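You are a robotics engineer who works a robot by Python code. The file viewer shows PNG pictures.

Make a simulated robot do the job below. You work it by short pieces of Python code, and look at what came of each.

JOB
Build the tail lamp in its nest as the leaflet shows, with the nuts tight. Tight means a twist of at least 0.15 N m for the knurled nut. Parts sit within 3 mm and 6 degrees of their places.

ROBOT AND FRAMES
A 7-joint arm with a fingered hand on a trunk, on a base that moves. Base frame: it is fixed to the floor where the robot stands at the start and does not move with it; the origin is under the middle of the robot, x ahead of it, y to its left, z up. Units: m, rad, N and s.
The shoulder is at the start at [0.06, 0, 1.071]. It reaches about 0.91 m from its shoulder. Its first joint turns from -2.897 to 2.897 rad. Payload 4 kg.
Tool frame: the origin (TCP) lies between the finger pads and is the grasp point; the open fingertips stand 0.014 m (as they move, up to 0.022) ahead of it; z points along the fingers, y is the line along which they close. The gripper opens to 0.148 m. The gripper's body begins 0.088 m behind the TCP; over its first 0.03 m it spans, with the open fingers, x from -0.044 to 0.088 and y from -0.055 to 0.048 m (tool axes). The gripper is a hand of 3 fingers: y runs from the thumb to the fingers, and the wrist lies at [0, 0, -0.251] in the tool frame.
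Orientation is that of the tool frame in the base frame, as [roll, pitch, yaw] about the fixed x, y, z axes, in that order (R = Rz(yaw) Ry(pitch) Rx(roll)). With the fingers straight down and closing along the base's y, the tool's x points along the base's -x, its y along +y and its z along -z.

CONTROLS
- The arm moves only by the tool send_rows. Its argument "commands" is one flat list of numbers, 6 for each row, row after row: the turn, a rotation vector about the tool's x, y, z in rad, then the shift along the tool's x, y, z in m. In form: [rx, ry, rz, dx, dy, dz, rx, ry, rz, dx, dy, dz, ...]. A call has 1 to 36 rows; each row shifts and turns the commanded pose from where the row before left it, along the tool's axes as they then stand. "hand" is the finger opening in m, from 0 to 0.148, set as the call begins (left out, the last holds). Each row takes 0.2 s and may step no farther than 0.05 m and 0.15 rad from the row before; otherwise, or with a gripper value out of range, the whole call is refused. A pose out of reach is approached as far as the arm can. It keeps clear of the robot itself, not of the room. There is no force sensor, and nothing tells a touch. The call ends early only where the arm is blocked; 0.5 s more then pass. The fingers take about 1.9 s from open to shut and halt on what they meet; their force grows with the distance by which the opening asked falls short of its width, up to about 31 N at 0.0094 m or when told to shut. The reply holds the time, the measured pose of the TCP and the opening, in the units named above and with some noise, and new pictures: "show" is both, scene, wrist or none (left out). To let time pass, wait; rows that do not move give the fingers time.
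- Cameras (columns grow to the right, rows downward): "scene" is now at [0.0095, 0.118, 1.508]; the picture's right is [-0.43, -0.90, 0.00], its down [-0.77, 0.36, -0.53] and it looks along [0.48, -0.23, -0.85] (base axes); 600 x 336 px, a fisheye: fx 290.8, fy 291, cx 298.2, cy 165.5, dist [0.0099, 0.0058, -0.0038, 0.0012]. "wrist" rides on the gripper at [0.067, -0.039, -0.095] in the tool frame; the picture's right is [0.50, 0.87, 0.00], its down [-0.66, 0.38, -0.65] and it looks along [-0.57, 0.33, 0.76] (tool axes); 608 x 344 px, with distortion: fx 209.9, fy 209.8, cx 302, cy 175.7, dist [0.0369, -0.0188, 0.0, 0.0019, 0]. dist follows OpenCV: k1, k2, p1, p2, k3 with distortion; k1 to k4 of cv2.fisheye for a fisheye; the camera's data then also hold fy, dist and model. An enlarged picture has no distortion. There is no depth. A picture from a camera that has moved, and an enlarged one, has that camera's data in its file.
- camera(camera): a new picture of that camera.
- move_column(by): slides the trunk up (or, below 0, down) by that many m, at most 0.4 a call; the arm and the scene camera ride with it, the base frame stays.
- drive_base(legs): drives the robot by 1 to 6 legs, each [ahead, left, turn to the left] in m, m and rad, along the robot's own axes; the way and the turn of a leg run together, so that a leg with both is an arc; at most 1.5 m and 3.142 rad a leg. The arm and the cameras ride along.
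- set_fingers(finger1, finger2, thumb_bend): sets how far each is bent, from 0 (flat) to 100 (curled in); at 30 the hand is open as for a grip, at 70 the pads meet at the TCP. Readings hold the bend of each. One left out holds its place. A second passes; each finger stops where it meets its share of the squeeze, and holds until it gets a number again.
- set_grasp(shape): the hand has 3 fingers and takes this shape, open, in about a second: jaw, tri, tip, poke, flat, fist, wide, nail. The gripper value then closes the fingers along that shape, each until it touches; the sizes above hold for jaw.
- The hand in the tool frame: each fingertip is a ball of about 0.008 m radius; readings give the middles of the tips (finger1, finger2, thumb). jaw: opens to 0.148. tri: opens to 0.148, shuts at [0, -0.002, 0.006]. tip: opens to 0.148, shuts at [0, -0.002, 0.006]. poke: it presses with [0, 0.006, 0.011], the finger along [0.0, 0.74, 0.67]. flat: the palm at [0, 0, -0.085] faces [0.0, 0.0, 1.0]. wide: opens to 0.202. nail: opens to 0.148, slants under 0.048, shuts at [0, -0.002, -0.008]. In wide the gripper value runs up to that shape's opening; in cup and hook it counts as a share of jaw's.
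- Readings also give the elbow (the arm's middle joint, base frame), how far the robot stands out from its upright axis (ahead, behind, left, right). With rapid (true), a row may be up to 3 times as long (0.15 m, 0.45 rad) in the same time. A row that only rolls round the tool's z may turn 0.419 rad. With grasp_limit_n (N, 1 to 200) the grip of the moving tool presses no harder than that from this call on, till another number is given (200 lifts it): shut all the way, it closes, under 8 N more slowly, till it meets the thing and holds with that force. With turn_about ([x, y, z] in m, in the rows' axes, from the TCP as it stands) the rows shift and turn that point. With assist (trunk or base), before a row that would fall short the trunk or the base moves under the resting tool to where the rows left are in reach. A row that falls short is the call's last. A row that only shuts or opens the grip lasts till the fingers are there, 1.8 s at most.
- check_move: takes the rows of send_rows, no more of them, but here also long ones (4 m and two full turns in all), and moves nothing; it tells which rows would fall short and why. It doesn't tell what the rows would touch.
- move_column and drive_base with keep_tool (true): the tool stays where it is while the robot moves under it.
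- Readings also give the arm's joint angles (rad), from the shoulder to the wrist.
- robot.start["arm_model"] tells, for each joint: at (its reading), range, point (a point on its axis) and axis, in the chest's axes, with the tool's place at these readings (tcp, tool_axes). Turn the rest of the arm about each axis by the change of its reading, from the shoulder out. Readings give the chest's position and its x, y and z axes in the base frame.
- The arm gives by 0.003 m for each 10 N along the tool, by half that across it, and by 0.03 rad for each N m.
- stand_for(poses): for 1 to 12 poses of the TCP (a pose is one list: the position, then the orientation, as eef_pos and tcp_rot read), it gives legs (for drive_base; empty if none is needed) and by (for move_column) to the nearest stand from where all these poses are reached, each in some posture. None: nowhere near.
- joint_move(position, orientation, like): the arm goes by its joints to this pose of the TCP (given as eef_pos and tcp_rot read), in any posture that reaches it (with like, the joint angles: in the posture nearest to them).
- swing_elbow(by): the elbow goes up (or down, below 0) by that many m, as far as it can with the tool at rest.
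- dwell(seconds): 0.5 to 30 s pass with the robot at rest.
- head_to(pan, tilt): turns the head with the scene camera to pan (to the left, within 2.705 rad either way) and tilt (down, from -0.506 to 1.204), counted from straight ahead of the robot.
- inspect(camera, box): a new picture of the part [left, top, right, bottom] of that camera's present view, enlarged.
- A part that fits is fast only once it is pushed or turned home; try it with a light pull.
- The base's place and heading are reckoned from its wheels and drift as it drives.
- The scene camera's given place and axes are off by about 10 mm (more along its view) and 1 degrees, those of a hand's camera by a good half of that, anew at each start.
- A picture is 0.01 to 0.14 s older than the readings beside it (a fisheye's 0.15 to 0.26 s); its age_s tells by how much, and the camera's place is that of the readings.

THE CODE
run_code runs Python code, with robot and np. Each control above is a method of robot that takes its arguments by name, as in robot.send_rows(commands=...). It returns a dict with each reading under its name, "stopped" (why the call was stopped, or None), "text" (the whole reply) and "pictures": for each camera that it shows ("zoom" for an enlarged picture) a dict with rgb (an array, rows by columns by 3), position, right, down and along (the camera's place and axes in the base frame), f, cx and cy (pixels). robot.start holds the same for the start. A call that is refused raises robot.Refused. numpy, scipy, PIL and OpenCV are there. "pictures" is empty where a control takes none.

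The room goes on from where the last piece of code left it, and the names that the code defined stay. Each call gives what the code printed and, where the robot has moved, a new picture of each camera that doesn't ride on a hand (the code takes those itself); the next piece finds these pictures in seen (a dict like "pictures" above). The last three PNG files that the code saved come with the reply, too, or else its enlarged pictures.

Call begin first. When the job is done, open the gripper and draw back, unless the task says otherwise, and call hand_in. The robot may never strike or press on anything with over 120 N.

Request:
begin()

```text
The code runs in /workdir/runs/start0.
t: 0.0
eef_pos: [0.2198, -0.25, 1.1365]
tcp_rot: [-3.141, 0.0, -3.141]
gripper_width: 0.1481
shape: jaw
bend: [30.0, 30.0, 30.0]
fingertips: [[0.0709, 0.0411, 0.0059], [-0.071, 0.0411, 0.0061], [0.0001, -0.082, 0.0058]]
joint angles: [0.038, -0.29, -0.768, 1.939, -0.202, 1.417, -2.323]
elbow: [-0.012, -0.0225, 1.3998]
trunk travel left (down, up): [-0.506, 0.084]
robot x, y, heading: [-0.0015, 0.0013, -0.001]
stands out: [0.303, 0.285, 0.309, 0.341]
chest position: [-0.0003, -0.0002, 1.0706]
chest axes: [[1.0, 0.0, 0.0], [0.0, 1.0, 0.0], [0.0, 0.0, 1.0]]
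head pan, tilt: [-0.442, 1.011]
at 0 s; pictures: scene
```

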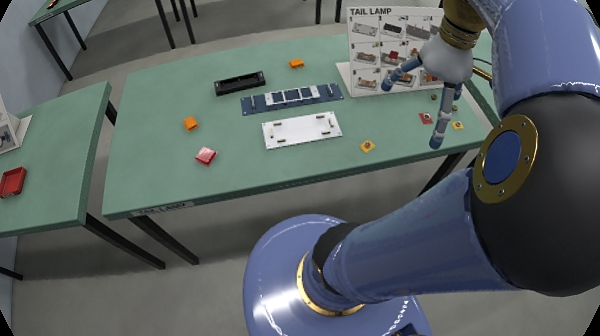

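```python
print(robot.start.keys())
print(robot.start['arm_model'])
for k,v in robot.start['pictures'].items():
    print(k,{a:b for a,b in v.items() if a!='rgb'})
r=robot.inspect(camera='scene',box=[335,0,475,105])
r=robot.inspect(camera='scene',box=[170,45,370,175])
r=robot.camera(camera='wrist')
from PIL import Image
Image.fromarray(r['pictures']['wrist']['rgb']).save('w.png')
print(r['text'])
```

```text
dict_keys(['stopped', 'text', 't', 'eef_pos', 'tcp_rot', 'gripper_width', 'shape', 'bend', 'fingertips', 'joint angles', 'elbow', 'trunk travel left (down, up)', 'robot x, y, heading', 'stands out', 'chest position', 'chest axes', 'head pan, tilt', 'pictures', 'arm_model'])
{'at': [0.03875, -0.29042, -0.76725, 1.93941, -0.20246, 1.41738, -2.32391], 'range': [[-2.86234, 2.86234], [-1.46608, 2.05949], [-2.56563, 2.56563], [0.03491, 2.56563], [-2.86234, 2.86234], [-2.00713, 2.00713], [-3.00197, 3.00197]], 'point': [[0.06, 0.0, -0.1617], [0.06, 0.0, 0.0002], [0.0312, 0.0011, 0.0969], [-0.0121, -0.0226, 0.3302], [0.0615, -0.1016, 0.3497], [0.22, -0.2503, 0.3161], [0.22, -0.2503, 0.2461]], 'axis': [[0.0, 0.0, -1.0], [0.0387, 0.9992, 0.0], [-0.2861, 0.0111, 0.9581], [0.6925, 0.6935, 0.1987], [0.7209, -0.6759, -0.153], [0.684, 0.7295, 0.0001], [0.0, 0.0002, -1.0]], 'slides': [False, False, False, False, False, False, False], 'tcp': [0.22, -0.2502, 0.0654], 'tool_axes': [[-1.0, 0.0001, 0.0], [0.0001, 1.0, 0.0002], [0.0, 0.0002, -1.0]]}
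scene {'position': array([0.0095, 0.118 , 1.508 ]), 'right': array([-0.4279, -0.9038,  0.    ]), 'down': array([-0.7654,  0.3624, -0.5318]), 'along': array([ 0.4806, -0.2276, -0.8469]), 'f': 290.8, 'cx': 298.2, 'cy': 165.5, 'fy': 291.0, 'dist': array([ 0.0099,  0.0058, -0.0038,  0.0012]), 'model': 'fisheye', 'age_s': 0.256}
wrist {'position': array([ 0.1532, -0.2892,  1.2299]), 'right': array([-4.984e-01,  8.670e-01, -4.000e-04]), 'down': array([0.6567, 0.3778, 0.6527]), 'along': array([ 0.566 ,  0.3251, -0.7577]), 'f': 209.9, 'cx': 302.0, 'cy': 175.7, 'fy': 209.8, 'dist': array([ 0.0369, -0.0188,  0.    ,  0.0019,  0.    ]), 'model': 'radial', 'age_s': 0.038}
taken
at 0 s; pictures: w.png
```

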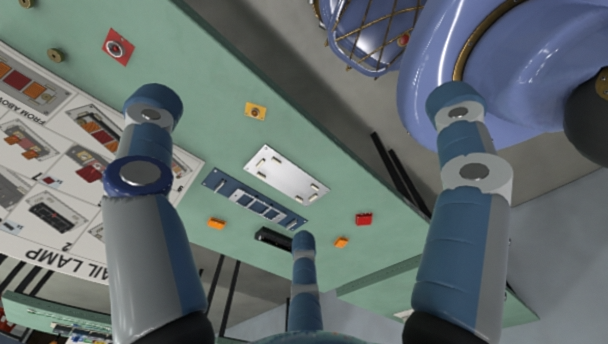

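```python
from PIL import Image
import cv2
def sv(p,name,scale=1):
    im=Image.fromarray(p['rgb'])
    if scale!=1: im=im.resize((int(im.width*scale),int(im.height*scale)),Image.LANCZOS)
    im.save(name)
def zoom(cam,box,name):
    r=robot.inspect(camera=cam,box=box); p=r['pictures']['zoom']; sv(p,name); return p
z1=zoom('scene',[335,0,475,105],'z1.png')
z2=zoom('scene',[170,45,370,175],'z2.png')
print(z1['rgb'].shape,{a:b for a,b in z1.items() if a!='rgb'})
```

```text
(600, 600, 3) {'position': array([0.0095, 0.118 , 1.508 ]), 'right': array([-0.4279, -0.9038,  0.    ]), 'down': array([-0.7654,  0.3624, -0.5318]), 'along': array([ 0.4806, -0.2276, -0.8469]), 'f': 906.2, 'cx': -117.2, 'cy': 731.2, 'age_s': 0.256}
at 0 s; pictures: z1.png, z2.png
```

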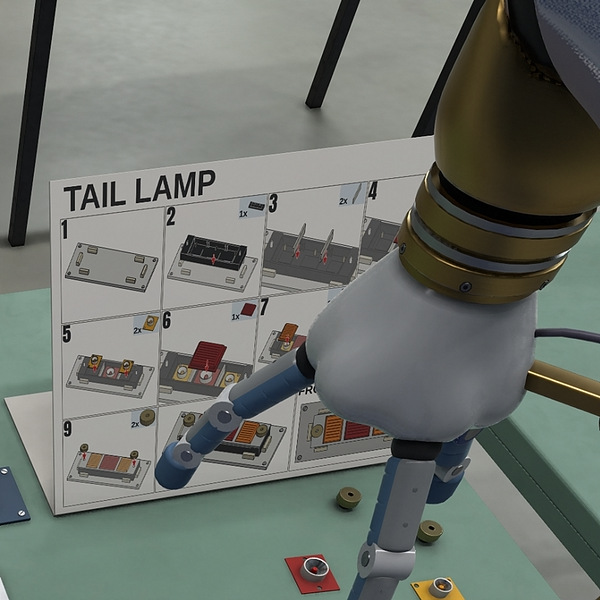

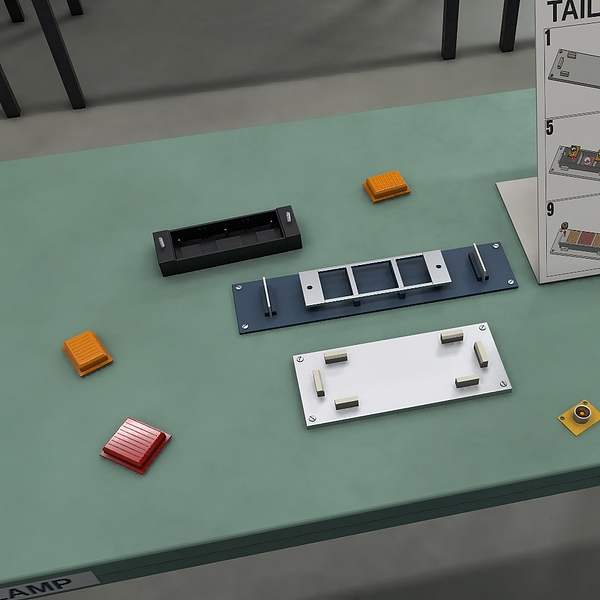

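```python
from scipy.spatial.transform import Rotation as Rot
np.set_printoptions(precision=4,suppress=True,linewidth=150)
def ray(p,u,v):
    K=np.array([[p['f'],0,p['cx']],[0,p.get('fy',p['f']),p['cy']],[0,0,1.]])
    pt=np.array([[[u,v]]],float)
    if p.get('model')=='fisheye':
        n=cv2.fisheye.undistortPoints(pt,K,np.array(p['dist'],float))[0,0]
    elif p.get('model')=='radial':
        n=cv2.undistortPoints(pt,K,np.array(p['dist'],float))[0,0]
    else: n=[(u-p['cx'])/p['f'],(v-p['cy'])/p.get('fy',p['f'])]
    d=n[0]*np.array(p['right'])+n[1]*np.array(p['down'])+np.array(p['along'])
    return np.array(p['position'],float),d/np.linalg.norm(d)
def proj(p,X):
    X=np.atleast_2d(np.array(X,float))-p['position']
    c=np.stack([X@p['right'],X@p['down'],X@p['along']],1)
    K=np.array([[p['f'],0,p['cx']],[0,p.get('fy',p['f']),p['cy']],[0,0,1.]])
    if p.get('model')=='fisheye':
        return cv2.fisheye.projectPoints(c[None],np.zeros(3),np.zeros(3),K,np.array(p['dist'],float))[0][0]
    d=np.array(p['dist'],float) if p.get('model')=='radial' else np.zeros(5)
    return cv2.projectPoints(c,np.zeros(3),np.zeros(3),K,d)[0][:,0]
def onz(p,u,v,z):
    o,d=ray(p,u,v); return o+d*(z-o[2])/d[2]
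def tri(*obs):
    A=np.zeros((3,3));b=np.zeros(3);rs=[]
    for p,u,v in obs:
        o,d=ray(p,u,v);M=np.eye(3)-np.outer(d,d);A+=M;b+=M@o;rs.append((o,M))
    X=np.linalg.solve(A,b)
    return X,np.array([np.linalg.norm(M@(X-o)) for o,M in rs])
S0=robot.start['pictures']['scene'];W0=robot.start['pictures']['wrist']
print(tri((S0,367,146),(W0,256,111)))
print(tri((S0,205,156),(W0,364,219)))
print(tri((S0,191,123),(W0,341,242)))
print(tri((S0,296,64),(W0,216,223)))
print(tri((S0,426,118),(W0,118,47)))
print(tri((S0,434,97),(W0,55,55)))
```

```text
(array([ 0.3654, -0.2803,  0.8189]), array([0.0083, 0.0083]))
(array([0.5497, 0.1696, 0.8   ]), array([0.0108, 0.0108]))
(array([0.6943, 0.1814, 0.8058]), array([0.0122, 0.0122]))
(array([ 0.8125, -0.2526,  0.804 ]), array([0.012, 0.012]))
(array([ 0.3594, -0.5053,  0.852 ]), array([0.0082, 0.0082]))
(array([ 0.4195, -0.5944,  0.8576]), array([0.0092, 0.0092]))
at 0 s; pictures: none, as the robot has not moved
```

```python
ST={'last':robot.start}
def Rof(r): return Rot.from_euler('xyz',r['tcp_rot']).as_matrix()
def Rdown(yaw=0):  # yaw: turn about the base z from the start orientation (x_tool=-X, y_tool=+Y)
    return Rot.from_euler('z',yaw).as_matrix()@np.diag([-1.,1,-1])
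CMD={'p':np.array([0.22,-0.25,1.1365]),'R':Rdown(0)}
def brief(r):
    print('t',r['t'],'pos',r['eef_pos'],'rot',r['tcp_rot'],'w',r['gripper_width'],'stop',r['stopped'])
def mkrows(p0,R0,p1,R1,step=0.04,rstep=0.13,n=None):
    rv=Rot.from_matrix(R0.T@R1).as_rotvec()
    if n is None: n=int(max(1,np.ceil(np.linalg.norm(p1-p0)/step-1e-9),np.ceil(np.linalg.norm(rv)/rstep-1e-9)))
    rows=[];R=R0.copy();dR=Rot.from_rotvec(rv/n).as_matrix()
    for i in range(n):
        rows.append(list(rv/n)+list(R.T@(p1-p0)/n));R=R@dR
    return rows
def send(rows,**kw):
    r=None
    for i in range(0,len(rows),36):
        ch=rows[i:i+36]
        r=robot.send_rows(commands=[float(x) for row in ch for x in row],**kw)
        ST['last']=r
        for row in ch:
            CMD['p']=CMD['p']+CMD['R']@np.array(row[3:]);CMD['R']=CMD['R']@Rot.from_rotvec(row[:3]).as_matrix()
        if r['stopped']:
            print('STOPPED',r['stopped']); print(r['text']); sync(r); break
    return r
def sync(r=None):
    r=r or ST['last']
    CMD['p']=np.array(r['eef_pos']);CMD['R']=Rof(r)
def goto(p=None,R=None,step=0.04,rstep=0.13,quiet=False,**kw):
    p=CMD['p'] if p is None else np.array(p,float); R=CMD['R'] if R is None else R
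    r=send(mkrows(CMD['p'],CMD['R'],p,R,step,rstep),**kw)
    if not quiet:
        e=np.array(r['eef_pos'])-p; er=Rot.from_matrix(Rof(r)@R.T).as_rotvec()
        print('t %.1f'%r['t'],'pos',np.array(r['eef_pos']),'err mm',(e*1000).round(1),'rot err',er.round(3),'w',r['gripper_width'])
    return r
def chk(p,R):
    rows=mkrows(CMD['p'],CMD['R'],np.array(p,float),R,0.1,0.3)
    return robot.check_move(commands=[float(x) for row in rows for x in row])['text']
print(chk([0.10,-0.40,1.16],Rdown(0)))
r=goto([0.10,-0.40,1.16])
print(r['text'])
```

```text
every row is in reach
fingertips at the last pose, as now bent (base frame): [[0.029, -0.359, 1.153], [0.171, -0.359, 1.153], [0.1, -0.482, 1.153]]
t 2.6 pos [ 0.099  -0.4014  1.1576] err mm [-1.  -1.4 -2.4] rot err [0.001 0.    0.001] w 0.1481
t: 2.6
eef_pos: [0.099, -0.4014, 1.1576]
tcp_rot: [3.141, 0.0, -3.141]
gripper_width: 0.1481
shape: jaw
bend: [30.0, 30.0, 30.0]
fingertips: [[0.0709, 0.0411, 0.0059], [-0.071, 0.0411, 0.0061], [0.0001, -0.082, 0.0058]]
joint angles: [1.738, 0.129, 0.302, 1.534, -0.038, 1.485, -3.007]
elbow: [0.0592, -0.0815, 1.3995]
joints allow a turn about the tool's z of: [6.109, 0.0]
trunk travel left (down, up): [-0.506, 0.084]
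robot x, y, heading: [-0.0015, 0.0013, -0.001]
stands out: [0.261, 0.285, 0.309, 0.492]
chest position: [-0.0004, -0.0001, 1.0702]
chest axes: [[1.0, 0.0, 0.0001], [0.0, 1.0, -0.0001], [-0.0001, 0.0001, 1.0]]
head pan, tilt: [-0.442, 1.011]
at 3 s; pictures: scene
```

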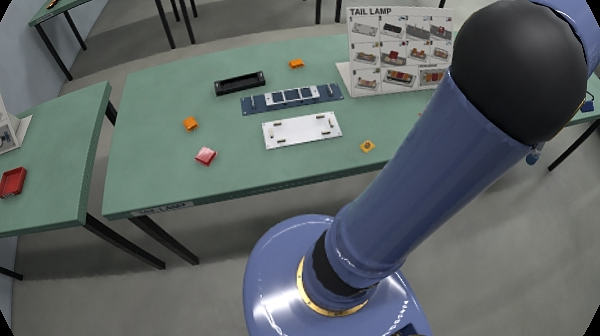

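```python
a=zoom('scene',[348,12,410,58],'z1.png')
a=zoom('scene',[400,10,460,56],'z2.png')
a=zoom('scene',[348,48,410,96],'z3.png')
```

```text
at 3 s; pictures: z1.png, z2.png, z3.png
```

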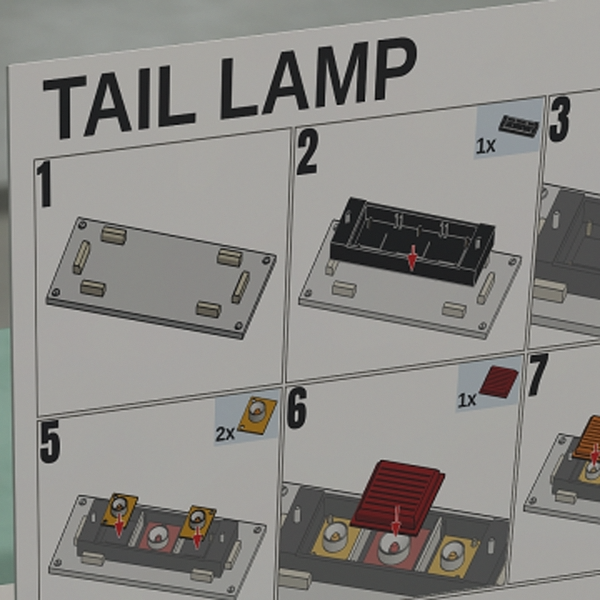

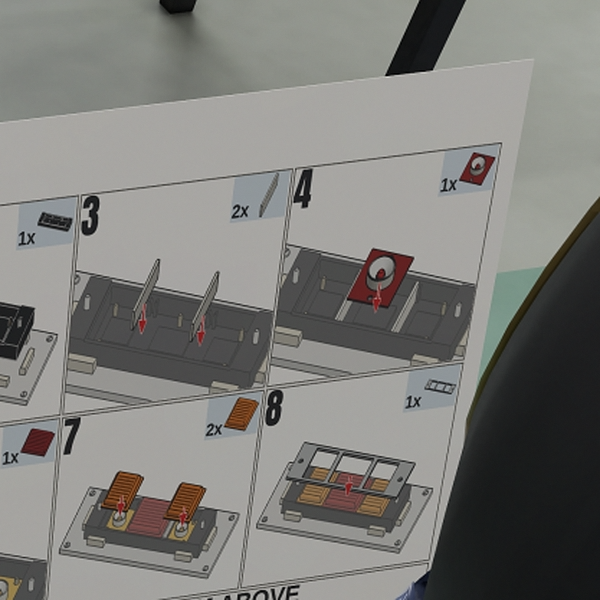

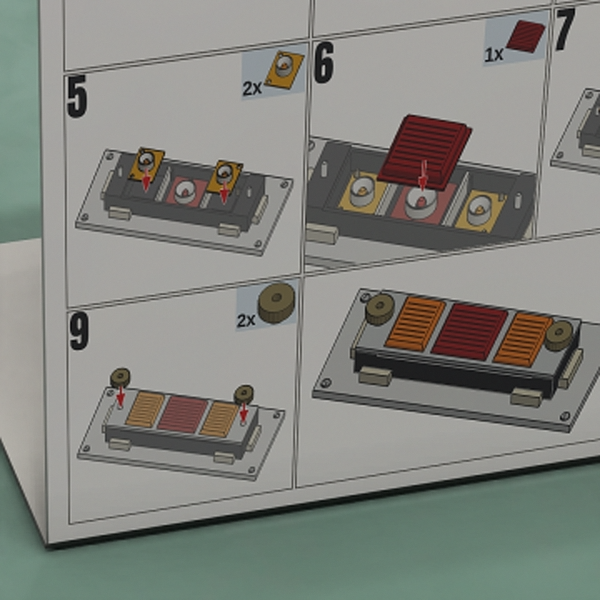

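```python
a=zoom('scene',[400,50,456,96],'z1.png')
a=zoom('scene',[210,60,270,105],'z2.png')
a=zoom('scene',[238,70,348,155],'z3.png')
```

```text
at 3 s; pictures: z1.png, z2.png, z3.png
```

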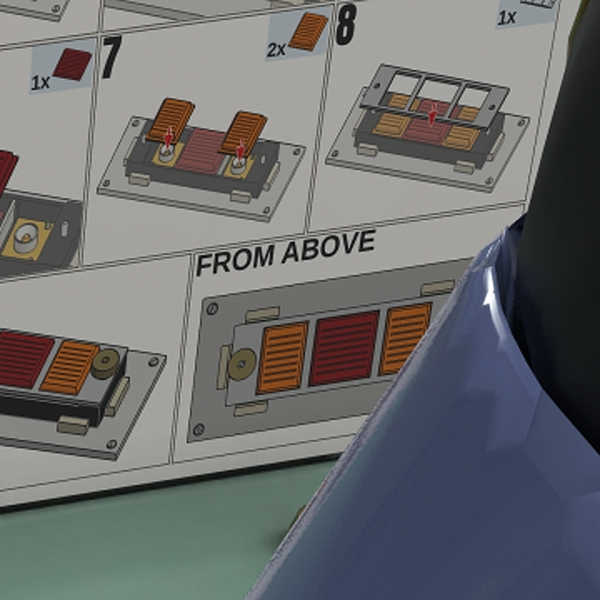

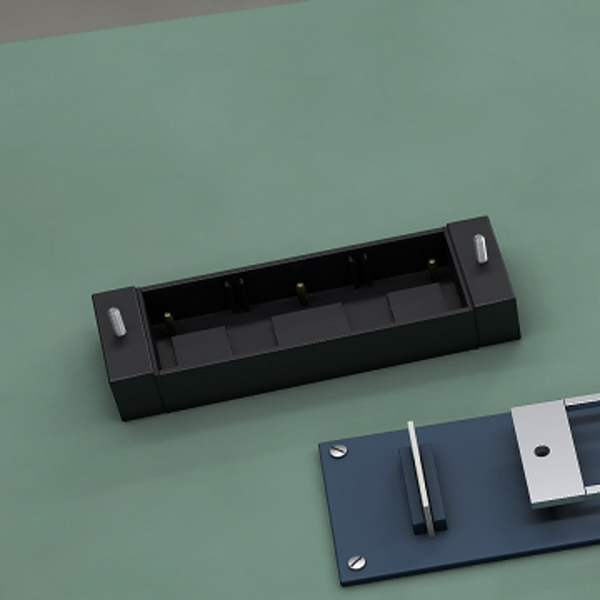

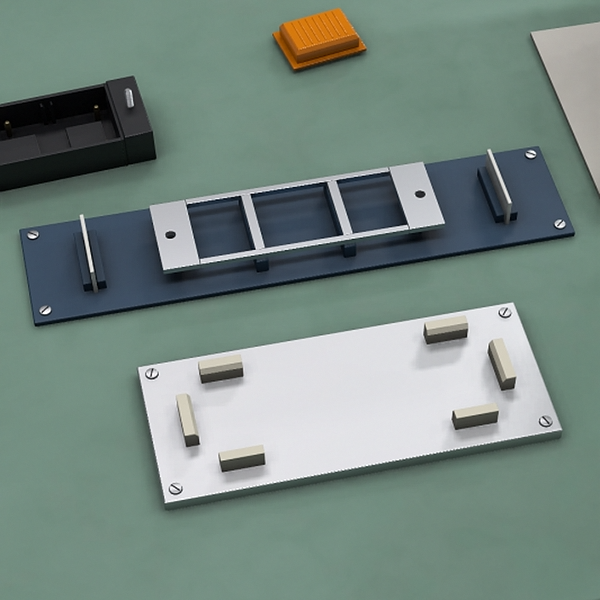

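```python
zt=0.81
for n,(u,v) in dict(tableFL=(103,215),tableFR=(487,146),tableBL=(127,76),nestFL=(267,149),nestFR=(342,135),nestBL=(262,123),nestBR=(333,112),standFL=(243,114),standFR=(344,99),housFL=(217,96),housFR=(265,85),amb1=(191,124),amb2=(296,65),red=(205,157),yb1=(367,146),yb2=(457,126),rb=(426,118),nut1=(434,98),nut2=(454,109),leafFL=(352,97),leafBL=(335,63)).items():
    print(n,onz(S0,u,v,zt))
r=robot.head_to(pan=-0.442,tilt=1.011)
print(r['text'])
```

```text
tableFL [0.4975 0.5324 0.81  ]
tableFR [ 0.1976 -0.6954  0.81  ]
tableBL [1.1287 0.3999 0.81  ]
nestFL [ 0.497  -0.0109  0.81  ]
nestFR [ 0.4479 -0.2384  0.81  ]
nestBL [ 0.5979 -0.034   0.81  ]
nestBR [ 0.5431 -0.2603  0.81  ]
standFL [0.6623 0.0085 0.81  ]
standFR [ 0.5805 -0.3251  0.81  ]
housFL [0.7884 0.0651 0.81  ]
housFR [ 0.7613 -0.1074  0.81  ]
amb1 [0.7028 0.1808 0.81  ]
amb2 [ 0.8173 -0.2552  0.81  ]
red [0.5519 0.1694 0.81  ]
yb1 [ 0.3795 -0.2871  0.81  ]
yb2 [ 0.3153 -0.6409  0.81  ]
rb [ 0.3918 -0.5484  0.81  ]
nut1 [ 0.457  -0.6503  0.81  ]
nut2 [ 0.382  -0.6917  0.81  ]
leafFL [ 0.5779 -0.3561  0.81  ]
leafBL [ 0.7673 -0.3982  0.81  ]
t: 3.6
eef_pos: [0.0992, -0.4016, 1.1575]
tcp_rot: [-3.141, 0.0, -3.141]
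gripper_width: 0.1481
shape: jaw
bend: [30.0, 30.0, 30.0]
fingertips: [[0.0709, 0.0411, 0.0059], [-0.071, 0.0411, 0.0061], [0.0001, -0.082, 0.0058]]
joint angles: [1.737, 0.127, 0.298, 1.536, -0.038, 1.484, -3.007]
elbow: [0.06, -0.0791, 1.3978]
trunk travel left (down, up): [-0.506, 0.084]
robot x, y, heading: [-0.0015, 0.0013, -0.001]
stands out: [0.261, 0.285, 0.309, 0.492]
chest position: [-0.0003, -0.0002, 1.0703]
chest axes: [[1.0, 0.0, 0.0], [0.0, 1.0, 0.0], [0.0, 0.0, 1.0]]
head pan, tilt: [-0.442, 1.011]
at 4 s; pictures: scene
```

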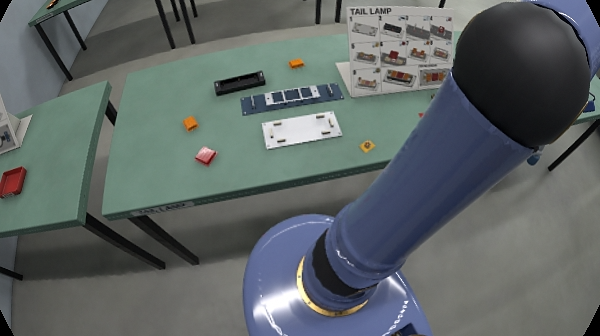

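```python
r=goto([0.30,-0.25,1.15],Rdown(np.radians(-50)))
r=goto([0.48,-0.12,1.05],Rdown(np.radians(-103)))
print(r['joint angles'],r['elbow'])
def wrist(name=None,scale=2):
    r=robot.camera(camera='wrist');p=r['pictures']['wrist']
    if name: sv(p,name,scale)
    ST['cam']=r
    return p
p=wrist('w.png')
print(ST['cam'].keys())
```

```text
t 5.5 pos [ 0.3028 -0.2498  1.1498] err mm [ 2.8  0.2 -0.2] rot err [0.004 0.005 0.001] w 0.1481
t 7.5 pos [ 0.4777 -0.1194  1.0474] err mm [-2.3  0.6 -2.6] rot err [-0.003  0.006 -0.002] w 0.1481
[0.883, 0.335, 0.757, 1.696, -0.248, 1.213, 0.164] [0.1686, -0.0916, 1.3816]
dict_keys(['stopped', 'text', 'taken', 'pictures'])
at 7 s; pictures: scene, w.png
```

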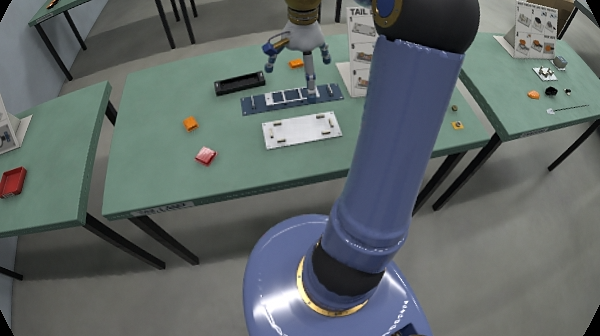

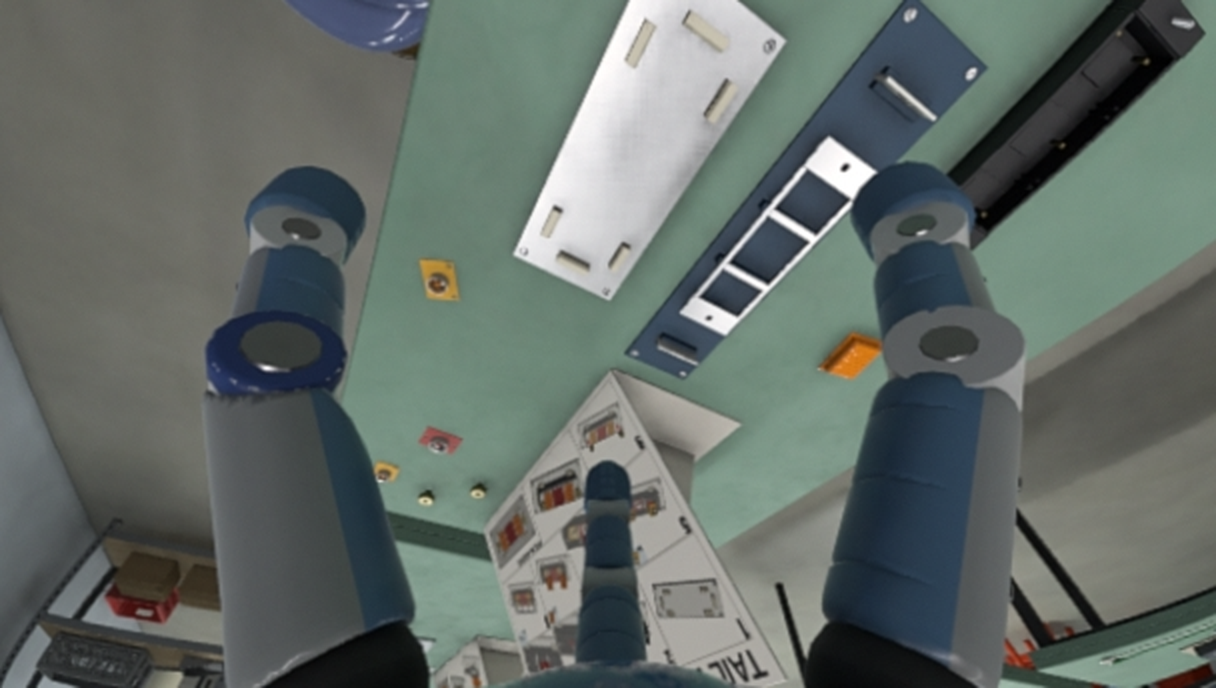

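```python
import time
e=list(Rot.from_matrix(Rdown(np.radians(-103))).as_euler('xyz'))
P=[(0.55,0.17),(0.70,0.18),(0.82,-0.255),(0.79,-0.02),(0.52,-0.136),(0.38,-0.29),(0.315,-0.64),(0.39,-0.55),(0.457,-0.65),(0.38,-0.69)]
print(robot.stand_for(poses=[[x,y,0.82]+e for x,y in P])['text'])
print(robot.stand_for(poses=[[x,y,0.82]+e for x,y in P[:6]])['text'])
W1=p
print(tri((W0,256,111),(W1,219.5,141)))
print(tri((W0,216,223),(W1,425,178)))
print(tri((W0,118,47),(W1,220,221)))
```

```text
legs: [[0.225, -0.15, 0.0]]
by: -0.2
legs: [[0.225, 0.0, 0.0]]
by: 0.0
(array([ 0.3654, -0.2828,  0.8059]), array([0.0034, 0.0034]))
(array([ 0.7845, -0.2502,  0.8082]), array([0.0006, 0.0006]))
(array([ 0.3779, -0.5336,  0.8034]), array([0.0026, 0.0026]))
at 7 s; pictures: scene
```

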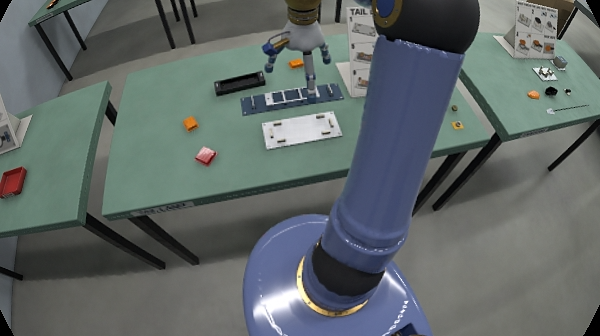

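```python
for z in (0.3,0.6,0.8,0.9):
    print(z,[onz(S0,u,v,z)[:2] for u,v in [(245,290),(270,228),(310,215),(345,221),(430,335)]])
r=goto([0.45,-0.12,1.05],Rdown(np.radians(-170)))
p=wrist('w.png')
print(r['joint angles'])
```

```text
0.3 [array([0.2446, 0.2476]), array([0.4553, 0.0439]), array([ 0.4364, -0.1426]), array([ 0.3417, -0.2703]), array([-0.2866, -0.3454])]
0.6 [array([0.1862, 0.2154]), array([0.3446, 0.0623]), array([ 0.3304, -0.0779]), array([ 0.2592, -0.1739]), array([-0.2131, -0.2303])]
0.8 [array([0.1473, 0.194 ]), array([0.2708, 0.0746]), array([ 0.2597, -0.0347]), array([ 0.2042, -0.1096]), array([-0.164 , -0.1536])]
0.9 [array([0.1278, 0.1832]), array([0.2339, 0.0807]), array([ 0.2244, -0.0131]), array([ 0.1767, -0.0774]), array([-0.1395, -0.1152])]
t 9.7 pos [ 0.4508 -0.1205  1.0523] err mm [ 0.8 -0.5  2.3] rot err [-0.004 -0.001  0.002] w 0.1481
[0.763, 0.208, 0.534, 1.794, -0.117, 1.169, 1.204]
at 10 s; pictures: scene, w.png
```

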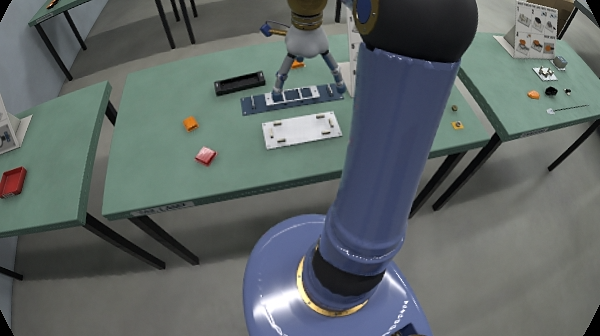

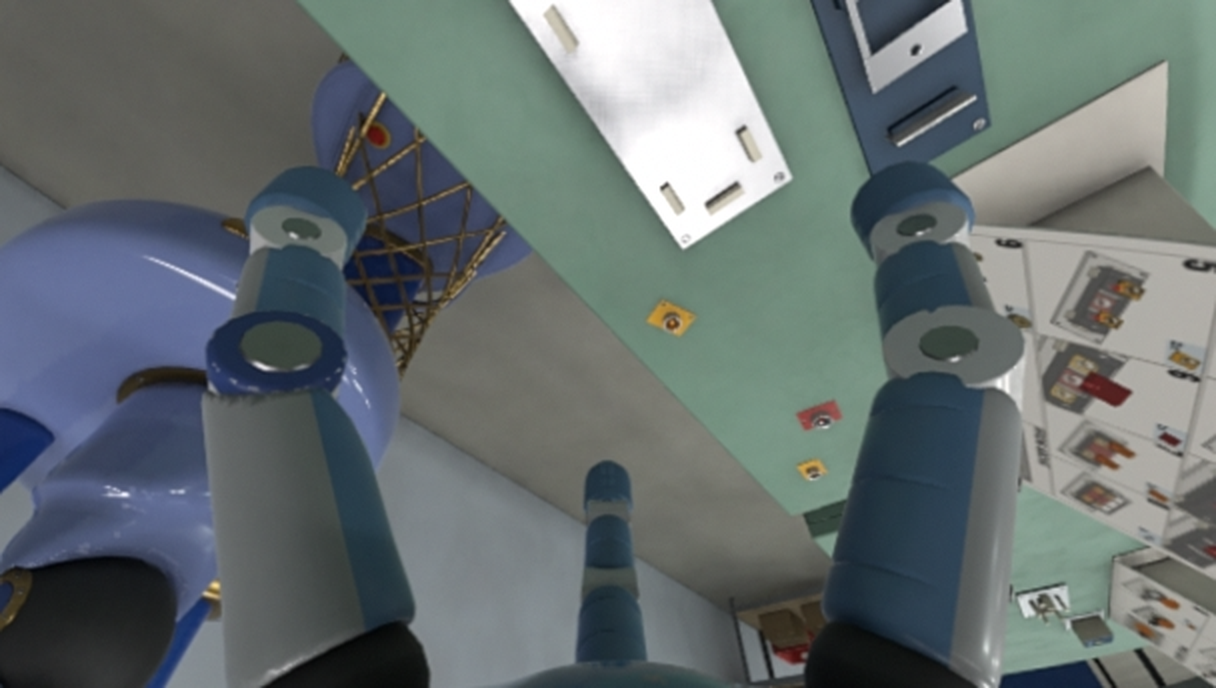

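```python
for i in range(4):
    r=robot.dwell(seconds=0.5)
    p=robot.inspect(camera='wrist',box=[185,0,425,240])['pictures']['zoom']
    print(r['eef_pos'],r['tcp_rot'],p['position'],p['along'],p['right'],p['f'],p['cx'],p['cy'])
sv(p,'z1.png')
print(type(r['eef_pos']),repr(p['position'][0]))
```

```text
[0.4509, -0.1205, 1.052] [3.138, 0.0, 0.175] [ 0.511  -0.0706  1.1443] [-0.5017 -0.4219 -0.7551] [ 0.6417 -0.7669  0.0022] 305.8 300.2 252.1
[0.4509, -0.1205, 1.052] [3.138, 0.0, 0.175] [ 0.511  -0.0706  1.1443] [-0.5015 -0.4222 -0.7551] [ 0.6422 -0.7665  0.0021] 305.8 300.2 252.1
[0.4509, -0.1205, 1.052] [3.138, 0.0, 0.177] [ 0.511  -0.0706  1.1443] [-0.5015 -0.4223 -0.7551] [ 0.6423 -0.7665  0.0021] 305.8 300.2 252.1
[0.4509, -0.1205, 1.052] [3.138, 0.0, 0.177] [ 0.511  -0.0706  1.1443] [-0.5015 -0.4223 -0.7551] [ 0.6423 -0.7665  0.0021] 305.8 300.2 252.1
<class 'list'> np.float64(0.511)
at 12 s; pictures: scene, z1.png
```

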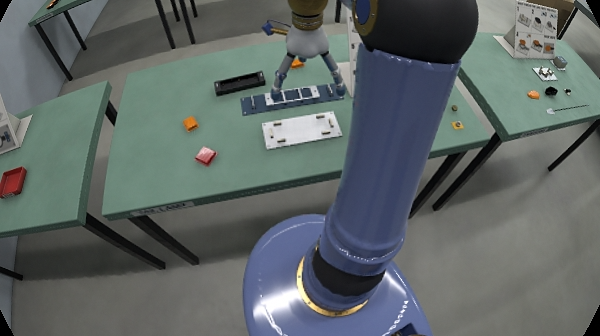

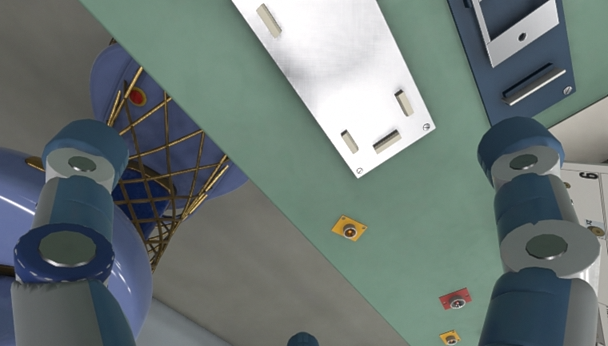

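```python
W2=wrist()
E=[onz(W1,u/2,v/2,0.80) for u,v in [(428,10),(405,120),(350,370)]]+[onz(W2,u/2,v/2,0.80) for u,v in [(300,0),(530,250),(790,512)]]
E=np.array(E);print(E)
n=np.array([np.cos(-0.24),np.sin(-0.24)]);print(E[:,:2]@n)
print(np.polyfit(E[:,1],E[:,0],1))
# dome silhouette rays
for u,v in [(70,208),(140,200),(220,215),(380,325),(400,390),(385,460)]:
    o,d=ray(W2,u/2,v/2)
    ts=np.linspace(0,1.2,600);X=o+ts[:,None]*d;rr=np.hypot(X[:,0]-0.06,X[:,1]);print((u,v),[(round(z,2),round(np.interp(-z,-X[:,2],rr),3)) for z in (0.85,0.8,0.75,0.7,0.65)])
```

```text
[[ 0.351  -0.0884  0.8   ]
 [ 0.3366 -0.1572  0.8   ]
 [ 0.2764 -0.437   0.8   ]
 [ 0.3829  0.069   0.8   ]
 [ 0.332  -0.1349  0.8   ]
 [ 0.2118 -0.7103  0.8   ]]
[0.3619 0.3644 0.3724 0.3555 0.3546 0.3745]
[0.2174 0.368 ]
(70, 208) [(0.85, np.float64(0.185)), (0.8, np.float64(0.19)), (0.75, np.float64(0.218)), (0.7, np.float64(0.261)), (0.65, np.float64(0.312))]
(140, 200) [(0.85, np.float64(0.187)), (0.8, np.float64(0.17)), (0.75, np.float64(0.173)), (0.7, np.float64(0.194)), (0.65, np.float64(0.228))]
(220, 215) [(0.85, np.float64(0.188)), (0.8, np.float64(0.155)), (0.75, np.float64(0.134)), (0.7, np.float64(0.131)), (0.65, np.float64(0.147))]
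(380, 325) [(0.85, np.float64(0.167)), (0.8, np.float64(0.121)), (0.75, np.float64(0.082)), (0.7, np.float64(0.063)), (0.65, np.float64(0.079))]
(400, 390) [(0.85, np.float64(0.14)), (0.8, np.float64(0.12)), (0.75, np.float64(0.131)), (0.7, np.float64(0.166)), (0.65, np.float64(0.214))]
(385, 460) [(0.85, np.float64(0.151)), (0.8, np.float64(0.201)), (0.75, np.float64(0.269)), (0.7, np.float64(0.345)), (0.65, np.float64(0.424))]
at 12 s; pictures: none, as the robot has not moved
```

```python
R=Rdown(np.radians(-222))
r=goto([0.48,-0.12,0.98],R)
print(r['joint angles'],r['stands out'])
W3=wrist('w.png')
```

```text
t 13.5 pos [ 0.4808 -0.1196  0.9789] err mm [ 0.8  0.4 -1.1] rot err [-0.001  0.003 -0.002] w 0.1481
[0.606, 0.361, 0.401, 1.808, -0.168, 1.007, 2.171] [0.587, 0.285, 0.309, 0.261]
at 13 s; pictures: scene, w.png
```

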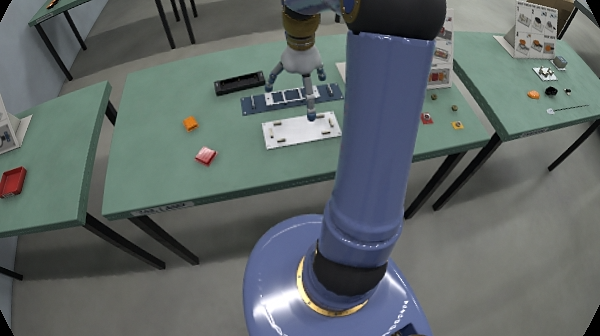

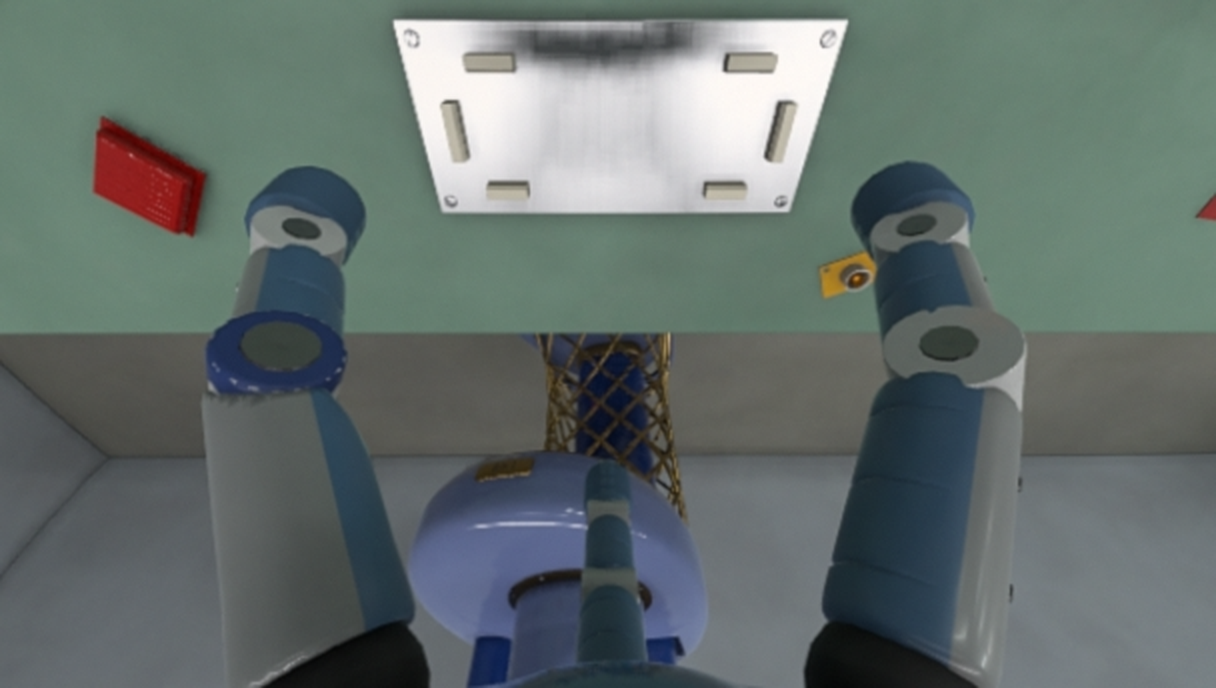

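```python
for u,v in [(412,545),(708,610),(560,451),(505,468),(545,400),(678,400),(682,510),(510,597),(652,597),(580,570)]:
    o,d=ray(W3,u/2,v/2)
    ts=np.linspace(0,1.2,1201);X=o+ts[:,None]*d
    out=[]
    for c in [(0.06,0),(0,0)]:
        rr=np.hypot(X[:,0]-c[0],X[:,1]-c[1]);i=rr.argmin();out.append((rr[i].round(3),X[i].round(3)))
    print((u,v),out,[ (x,X[np.abs(X[:,0]-x).argmin()].round(3)) for x in (0.2,0.25)])
print(tri((W3,476/2,476/2),(W2,226/2,226/2)),tri((W3,534/2,463/2),(W2,226/2,226/2)))
```

```text
(412, 545) [(np.float64(0.186), array([0.171, 0.15 , 0.873])), (np.float64(0.222), array([0.132, 0.178, 0.853]))] [(0.2, array([0.2  , 0.128, 0.888])), (0.25, array([0.25 , 0.091, 0.914]))]
(708, 610) [(np.float64(0.138), array([ 0.06 , -0.138,  0.919])), (np.float64(0.138), array([ 0.001, -0.138,  0.9  ]))] [(0.2, array([ 0.2  , -0.137,  0.962])), (0.25, array([ 0.25 , -0.137,  0.978]))]
(560, 451) [(np.float64(0.035), array([0.072, 0.033, 0.706])), (np.float64(0.055), array([0.018, 0.052, 0.666]))] [(0.2, array([ 0.2  , -0.012,  0.803])), (0.25, array([ 0.25 , -0.029,  0.841]))]
(505, 468) [(np.float64(0.107), array([0.109, 0.095, 0.749])), (np.float64(0.134), array([0.061, 0.119, 0.715]))] [(0.2, array([0.2  , 0.048, 0.815])), (0.25, array([0.25 , 0.022, 0.851]))]
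(545, 400) [(np.float64(0.066), array([0.086, 0.061, 0.613])), (np.float64(0.089), array([0.035, 0.082, 0.564]))] [(0.2, array([0.2  , 0.013, 0.725])), (0.25, array([ 0.25 , -0.008,  0.774]))]
(678, 400) [(np.float64(0.148), array([ 0.064, -0.148,  0.634])), (np.float64(0.149), array([ 0.004, -0.149,  0.581]))] [(0.2, array([ 0.2  , -0.144,  0.756])), (0.25, array([ 0.25 , -0.143,  0.8  ]))]
(682, 510) [(np.float64(0.128), array([ 0.058, -0.128,  0.808])), (np.float64(0.127), array([-0.002, -0.127,  0.776]))] [(0.2, array([ 0.2  , -0.13 ,  0.884])), (0.25, array([ 0.25 , -0.131,  0.91 ]))]
(510, 597) [(np.float64(0.075), array([0.09 , 0.068, 0.901])), (np.float64(0.099), array([0.039, 0.09 , 0.883]))] [(0.2, array([0.2  , 0.02 , 0.942])), (0.25, array([ 0.25 , -0.002,  0.96 ]))]
(652, 597) [(np.float64(0.081), array([ 0.051, -0.081,  0.9  ])), (np.float64(0.075), array([-0.008, -0.074,  0.879]))] [(0.2, array([ 0.2  , -0.097,  0.951])), (0.25, array([ 0.25 , -0.102,  0.968]))]
(580, 570) [(np.float64(0.001), array([ 0.06 , -0.001,  0.868])), (np.float64(0.015), array([0.004, 0.015, 0.845]))] [(0.2, array([ 0.2  , -0.039,  0.926])), (0.25, array([ 0.25 , -0.052,  0.947]))]
(array([0.2289, 0.0585, 0.8437]), array([0.0035, 0.0035])) (array([0.1537, 0.062 , 0.7756]), array([0.0243, 0.0243]))
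at 13 s; pictures: none, as the robot has not moved
```

```python
SC={}
for n,(u,v) in dict(nBL=(412,38),nBR=(828,38),nFL=(451,201),nFR=(781,201)).items(): SC[n]=onz(W3,u/2,v/2,0.807)
for n,(u,v) in dict(sFL=(910,15),sBL=(971,74),sFR=(635,353),sBR=(683,373)).items(): SC[n]=onz(W1,u/2,v/2,0.805)
for k,v in SC.items(): print(k,v)
def zoomat(cam,p,X,half=None):
    u,v=proj(p,X)[0]
    H,W=p['rgb'].shape[:2]
    hw=half or 50; hh=hw*H/W if cam=='wrist' else hw
    u=np.clip(u,hw,W-hw);v=np.clip(v,hh,H-hh)
    return robot.inspect(camera=cam,box=[float(u-hw),float(v-hh),float(u+hw),float(v+hh)])['pictures']['zoom']
def rect(p,c,z=None,size=(0.03,0.03),res=0.0001,yaw=0.,ax=None):
    # view from above: right = -Y' , up = +X' (primed axes turned by yaw)
    c=np.array(c,float)
    if z is not None: c=np.array([c[0],c[1],z])
    nx,ny=int(round(size[0]/res)),int(round(size[1]/res))
    er=np.array([np.sin(yaw),-np.cos(yaw),0]);eu=np.array([np.cos(yaw),np.sin(yaw),0])
    if ax is not None: er,eu=ax
    a=(np.arange(nx)-(nx-1)/2)*res;b=-(np.arange(ny)-(ny-1)/2)*res
    A,B=np.meshgrid(a,b);X=c+A[...,None]*er+B[...,None]*eu
    if p.get('model'): uv=proj(p,X.reshape(-1,3))
    else:
        Y=X.reshape(-1,3)-p['position'];zz=Y@p['along'];uv=np.stack([Y@p['right']/zz*p['f']+p['cx'],Y@p['down']/zz*p['f']+p['cy']],1)
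    uv=uv.reshape(ny,nx,2).astype(np.float32)
    return cv2.remap(p['rgb'],uv[...,0],uv[...,1],cv2.INTER_CUBIC)
t0=time.time()
ims=[]
for k in ['nBL','nBR','nFL','nFR']:
    z=zoomat('wrist',W3,SC[k]);ims.append(rect(z,SC[k]))
print(time.time()-t0,z['f'],z['rgb'].shape)
Image.fromarray(np.hstack(ims)).save('a.png');sv(z,'z1.png')
```

```text
nBL [ 0.5568 -0.0375  0.807 ]
nBR [ 0.512  -0.2425  0.807 ]
nFL [ 0.4762 -0.0197  0.807 ]
nFR [ 0.4313 -0.2249  0.807 ]
sFL [ 0.638 -0.004  0.805]
sBL [ 0.6992 -0.0177  0.805 ]
sFR [ 0.5703 -0.3148  0.805 ]
sBR [ 0.6308 -0.3267  0.805 ]
3.655602216720581 1285.8 (346, 608, 3)
at 13 s; pictures: a.png, z1.png
```

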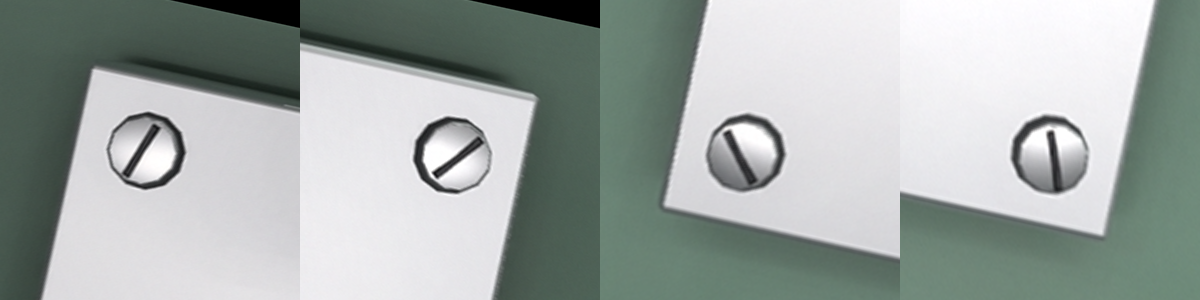

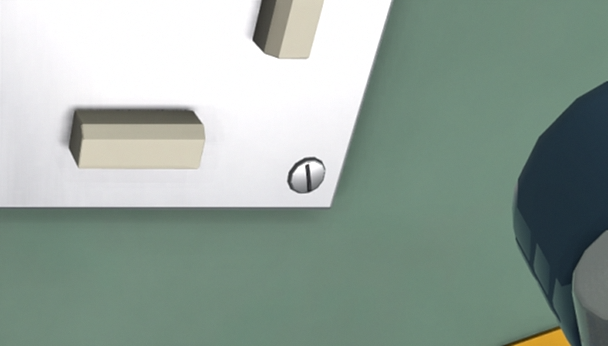

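```python
def tilt(R,ax,deg): # tilt about a base axis
    return Rot.from_rotvec(np.array(ax,float)/np.linalg.norm(ax)*np.radians(deg)).as_matrix()@R
def camside(R,deg): # tip the tool so that the hand camera looks steeper (+) or flatter (-)
    return R@Rot.from_rotvec(np.array([0.5,0.866,0])*np.radians(deg)).as_matrix()
def visible(p,X):
    u,v=proj(p,X)[0]
    if (np.array(X)-p['position'])@p['along']<0.03: return False
    if not(12<u<596 and 8<v<330): return False
    if v>76 and (98<u<190 or 420<u<516): return False
    if v>224 and 284<u<322: return False
    if v>200 and (98<u<215 or 405<u<516): return False
    return True
VIEWS=[]
def collect():
    robot.dwell(seconds=0.7)
    p=wrist();d={}
    for k,X in SC.items():
        if visible(p,X): d[k]=zoomat('wrist',p,X)
    VIEWS.append((p,d));print(list(d))
collect()
poses=[([0.53,-0.10,0.92],Rdown(np.radians(-250))),
([0.56,-0.08,0.95],camside(Rdown(np.radians(-200)),20)),
([0.52,-0.08,0.92],Rdown(np.radians(-140))),
([0.53,-0.12,1.0],camside(Rdown(np.radians(-100)),25)),
([0.48,-0.10,0.90],Rdown(np.radians(-80))),
([0.48,-0.14,0.93],Rdown(np.radians(-42))),
([0.53,-0.14,1.0],camside(Rdown(np.radians(-42)),25)),
([0.50,-0.16,0.92],Rdown(np.radians(10))),
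([0.50,-0.15,0.97],camside(Rdown(np.radians(-10)),15))]
for p_,R_ in poses:
    c=chk(p_,R_)
    if not c.startswith('every'): print('skip',c);continue
    r=goto(p_,R_);print(r['joint angles']);collect()
```

```text
['nBL', 'nBR', 'nFL', 'nFR']
t 15.6 pos [ 0.5309 -0.0999  0.9207] err mm [0.9 0.1 0.7] rot err [-0.002 -0.    -0.006] w 0.1481
[0.433, 0.552, 0.302, 1.7, -0.199, 0.918, 2.744]
['nBL', 'nFL', 'sFL']
t 18.4 pos [ 0.5608 -0.0801  0.9494] err mm [ 0.8 -0.1 -0.6] rot err [-0.004  0.001  0.002] w 0.1481
[0.712, 0.44, 0.602, 1.908, -0.243, 0.543, 1.911]
['nBL', 'nBR', 'nFL', 'nFR', 'sFL', 'sBR']
t 21.3 pos [ 0.52   -0.0799  0.9191] err mm [ 0.   0.1 -0.9] rot err [-0.001 -0.004 -0.002] w 0.1481
[0.726, 0.623, 0.749, 1.759, -0.508, 0.958, 1.103]
['nBL', 'nBR', 'nFL', 'nFR', 'sFR']
t 23.8 pos [ 0.5304 -0.1205  1.0005] err mm [ 0.4 -0.5  0.5] rot err [-0.004 -0.003  0.001] w 0.1481
[0.962, 0.901, 1.042, 1.276, -0.351, 1.517, 0.161]
['nBL', 'nBR', 'nFL', 'nFR', 'sFL']
t 25.8 pos [ 0.4785 -0.1003  0.8969] err mm [-1.5 -0.3 -3.1] rot err [-0.004  0.005  0.003] w 0.1481
[1.0, 0.707, 1.014, 1.92, -0.745, 0.955, 0.204]
['nBL', 'nBR', 'nFL', 'nFR', 'sFR']
t 28.1 pos [ 0.478  -0.1407  0.9301] err mm [-2.  -0.7  0.1] rot err [ 0.003 -0.003  0.002] w 0.1481
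[1.176, 0.777, 1.194, 1.854, -0.813, 1.107, -0.51]
['nBL', 'nBR', 'nFL', 'nFR', 'sFL', 'sBL', 'sFR']
t 30.1 pos [ 0.532  -0.1384  0.9996] err mm [ 2.   1.6 -0.4] rot err [ 0.    -0.001 -0.003] w 0.1481
[0.689, 1.031, 1.019, 0.974, -0.688, 1.904, -0.723]
['nBL', 'nBR', 'nFL', 'nFR', 'sFL', 'sBL', 'sFR']
t 32.8 pos [ 0.4997 -0.1588  0.922 ] err mm [-0.3  1.2  2. ] rot err [-0.    -0.002  0.004] w 0.1481
[1.187, 0.96, 1.304, 1.751, -0.986, 1.251, -1.367]
['nBL', 'nBR', 'nFL', 'sFL', 'sFR', 'sBR']
t 34.7 pos [ 0.4999 -0.1501  0.9695] err mm [-0.1 -0.1 -0.5] rot err [0.    0.004 0.   ] w 0.1481
[0.934, 0.901, 1.176, 1.48, -0.852, 1.588, -1.082]
['nBL', 'nBR', 'nFL', 'nFR', 'sFL', 'sBL']
at 35 s; pictures: scene, 134_zoom.png, 135_zoom.png, 136_zoom.png
```

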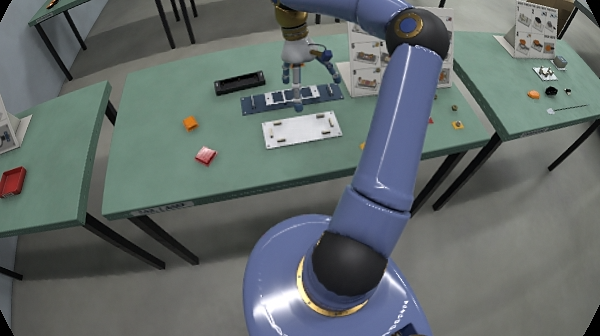

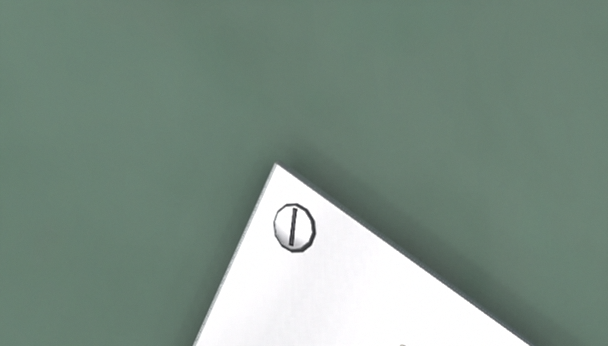

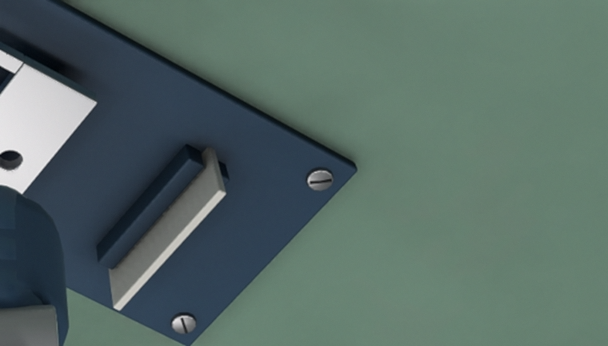

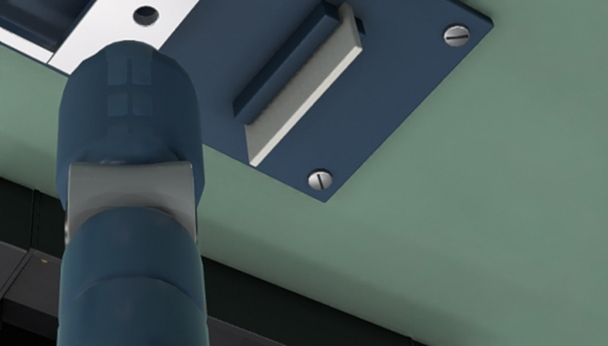

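```python
def slot_tpl(th,res=1e-4,L=0.0056,Wd=0.0009,Rr=0.0034):
    n=int(Rr/res)+1;a=np.arange(-n,n+1)*res;A,B=np.meshgrid(a,a)
    s=A*np.cos(th)+B*np.sin(th);t=-A*np.sin(th)+B*np.cos(th)
    bar=np.clip((L/2-abs(s))/res+.5,0,1)*np.clip((Wd/2-abs(t))/res+.5,0,1)
    m=((abs(t)<0.0016)&(np.hypot(A,B)<Rr)).astype(np.float32)
    return cv2.GaussianBlur((1-bar).astype(np.float32),(0,0),1.2),m
def subpk(M):
    j,i=np.unravel_index(np.nanargmax(M),M.shape);x,y=float(i),float(j)
    if 0<i<M.shape[1]-1 and 0<j<M.shape[0]-1:
        x+=0.5*(M[j,i-1]-M[j,i+1])/(M[j,i-1]-2*M[j,i]+M[j,i+1]-1e-12);y+=0.5*(M[j-1,i]-M[j+1,i])/(M[j-1,i]-2*M[j,i]+M[j+1,i]-1e-12)
    return x,y,M[j,i]
def findslot(p,X,ths=None,size=0.03,yaw=0):
    im=rect(p,X,size=(size,size),yaw=yaw);g=cv2.cvtColor(im,cv2.COLOR_RGB2GRAY).astype(np.float32)
    g=g+np.random.randn(*g.shape).astype(np.float32)*3
    best=None
    for th in (np.radians(np.arange(0,180,5)) if ths is None else ths):
        T,m=slot_tpl(th);T0=(T-(T*m).sum()/m.sum())*m
        num=cv2.matchTemplate(g,T0,cv2.TM_CCORR);s1=cv2.matchTemplate(g,m,cv2.TM_CCORR);s2=cv2.matchTemplate(g*g,m,cv2.TM_CCORR)
        M=num/np.sqrt(np.maximum(s2-s1**2/m.sum(),0)+m.sum()*15**2)/np.linalg.norm(T0)
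        x,y,s=subpk(M)
        if best is None or s>best[2]: best=(x+T.shape[0]//2,y+T.shape[0]//2,s,th)
    x,y,s,th=best;c=(im.shape[0]-1)/2
    er=np.array([np.sin(yaw),-np.cos(yaw),0]);eu=np.array([np.cos(yaw),np.sin(yaw),0])
    Xw=np.array(X)+(x-c)*1e-4*er-(y-c)*1e-4*eu
    im=im.copy();cv2.drawMarker(im,(int(round(x)),int(round(y))),(255,0,0),cv2.MARKER_CROSS,20,1)
    return Xw,s,th,im
def montage(ims,cols,name,sz=None):
    if sz: ims=[cv2.resize(i,sz,interpolation=cv2.INTER_AREA) for i in ims]
    h=max(i.shape[0] for i in ims);w=max(i.shape[1] for i in ims)
    rows=(len(ims)+cols-1)//cols;M=np.zeros((rows*h,cols*w,3),np.uint8)
    for k,i in enumerate(ims): M[k//cols*h:k//cols*h+i.shape[0],k%cols*w:k%cols*w+i.shape[1]]=i
    Image.fromarray(M).save(name)
OBS=[];ims=[]
for vi,(p,d) in enumerate(VIEWS):
    for k,z in d.items():
        Xw,s,th,im=findslot(z,SC[k],size=0.036)
        OBS.append((vi,k,z,proj(z,Xw)[0],s,th));cv2.putText(im,'%d %s %.2f %d'%(len(OBS)-1,k,s,np.degrees(th)),(3,30),0,1,(255,255,0),2);ims.append(im)
montage(ims,10,'a.png',(150,150))
```

```text
at 35 s; pictures: a.png
```

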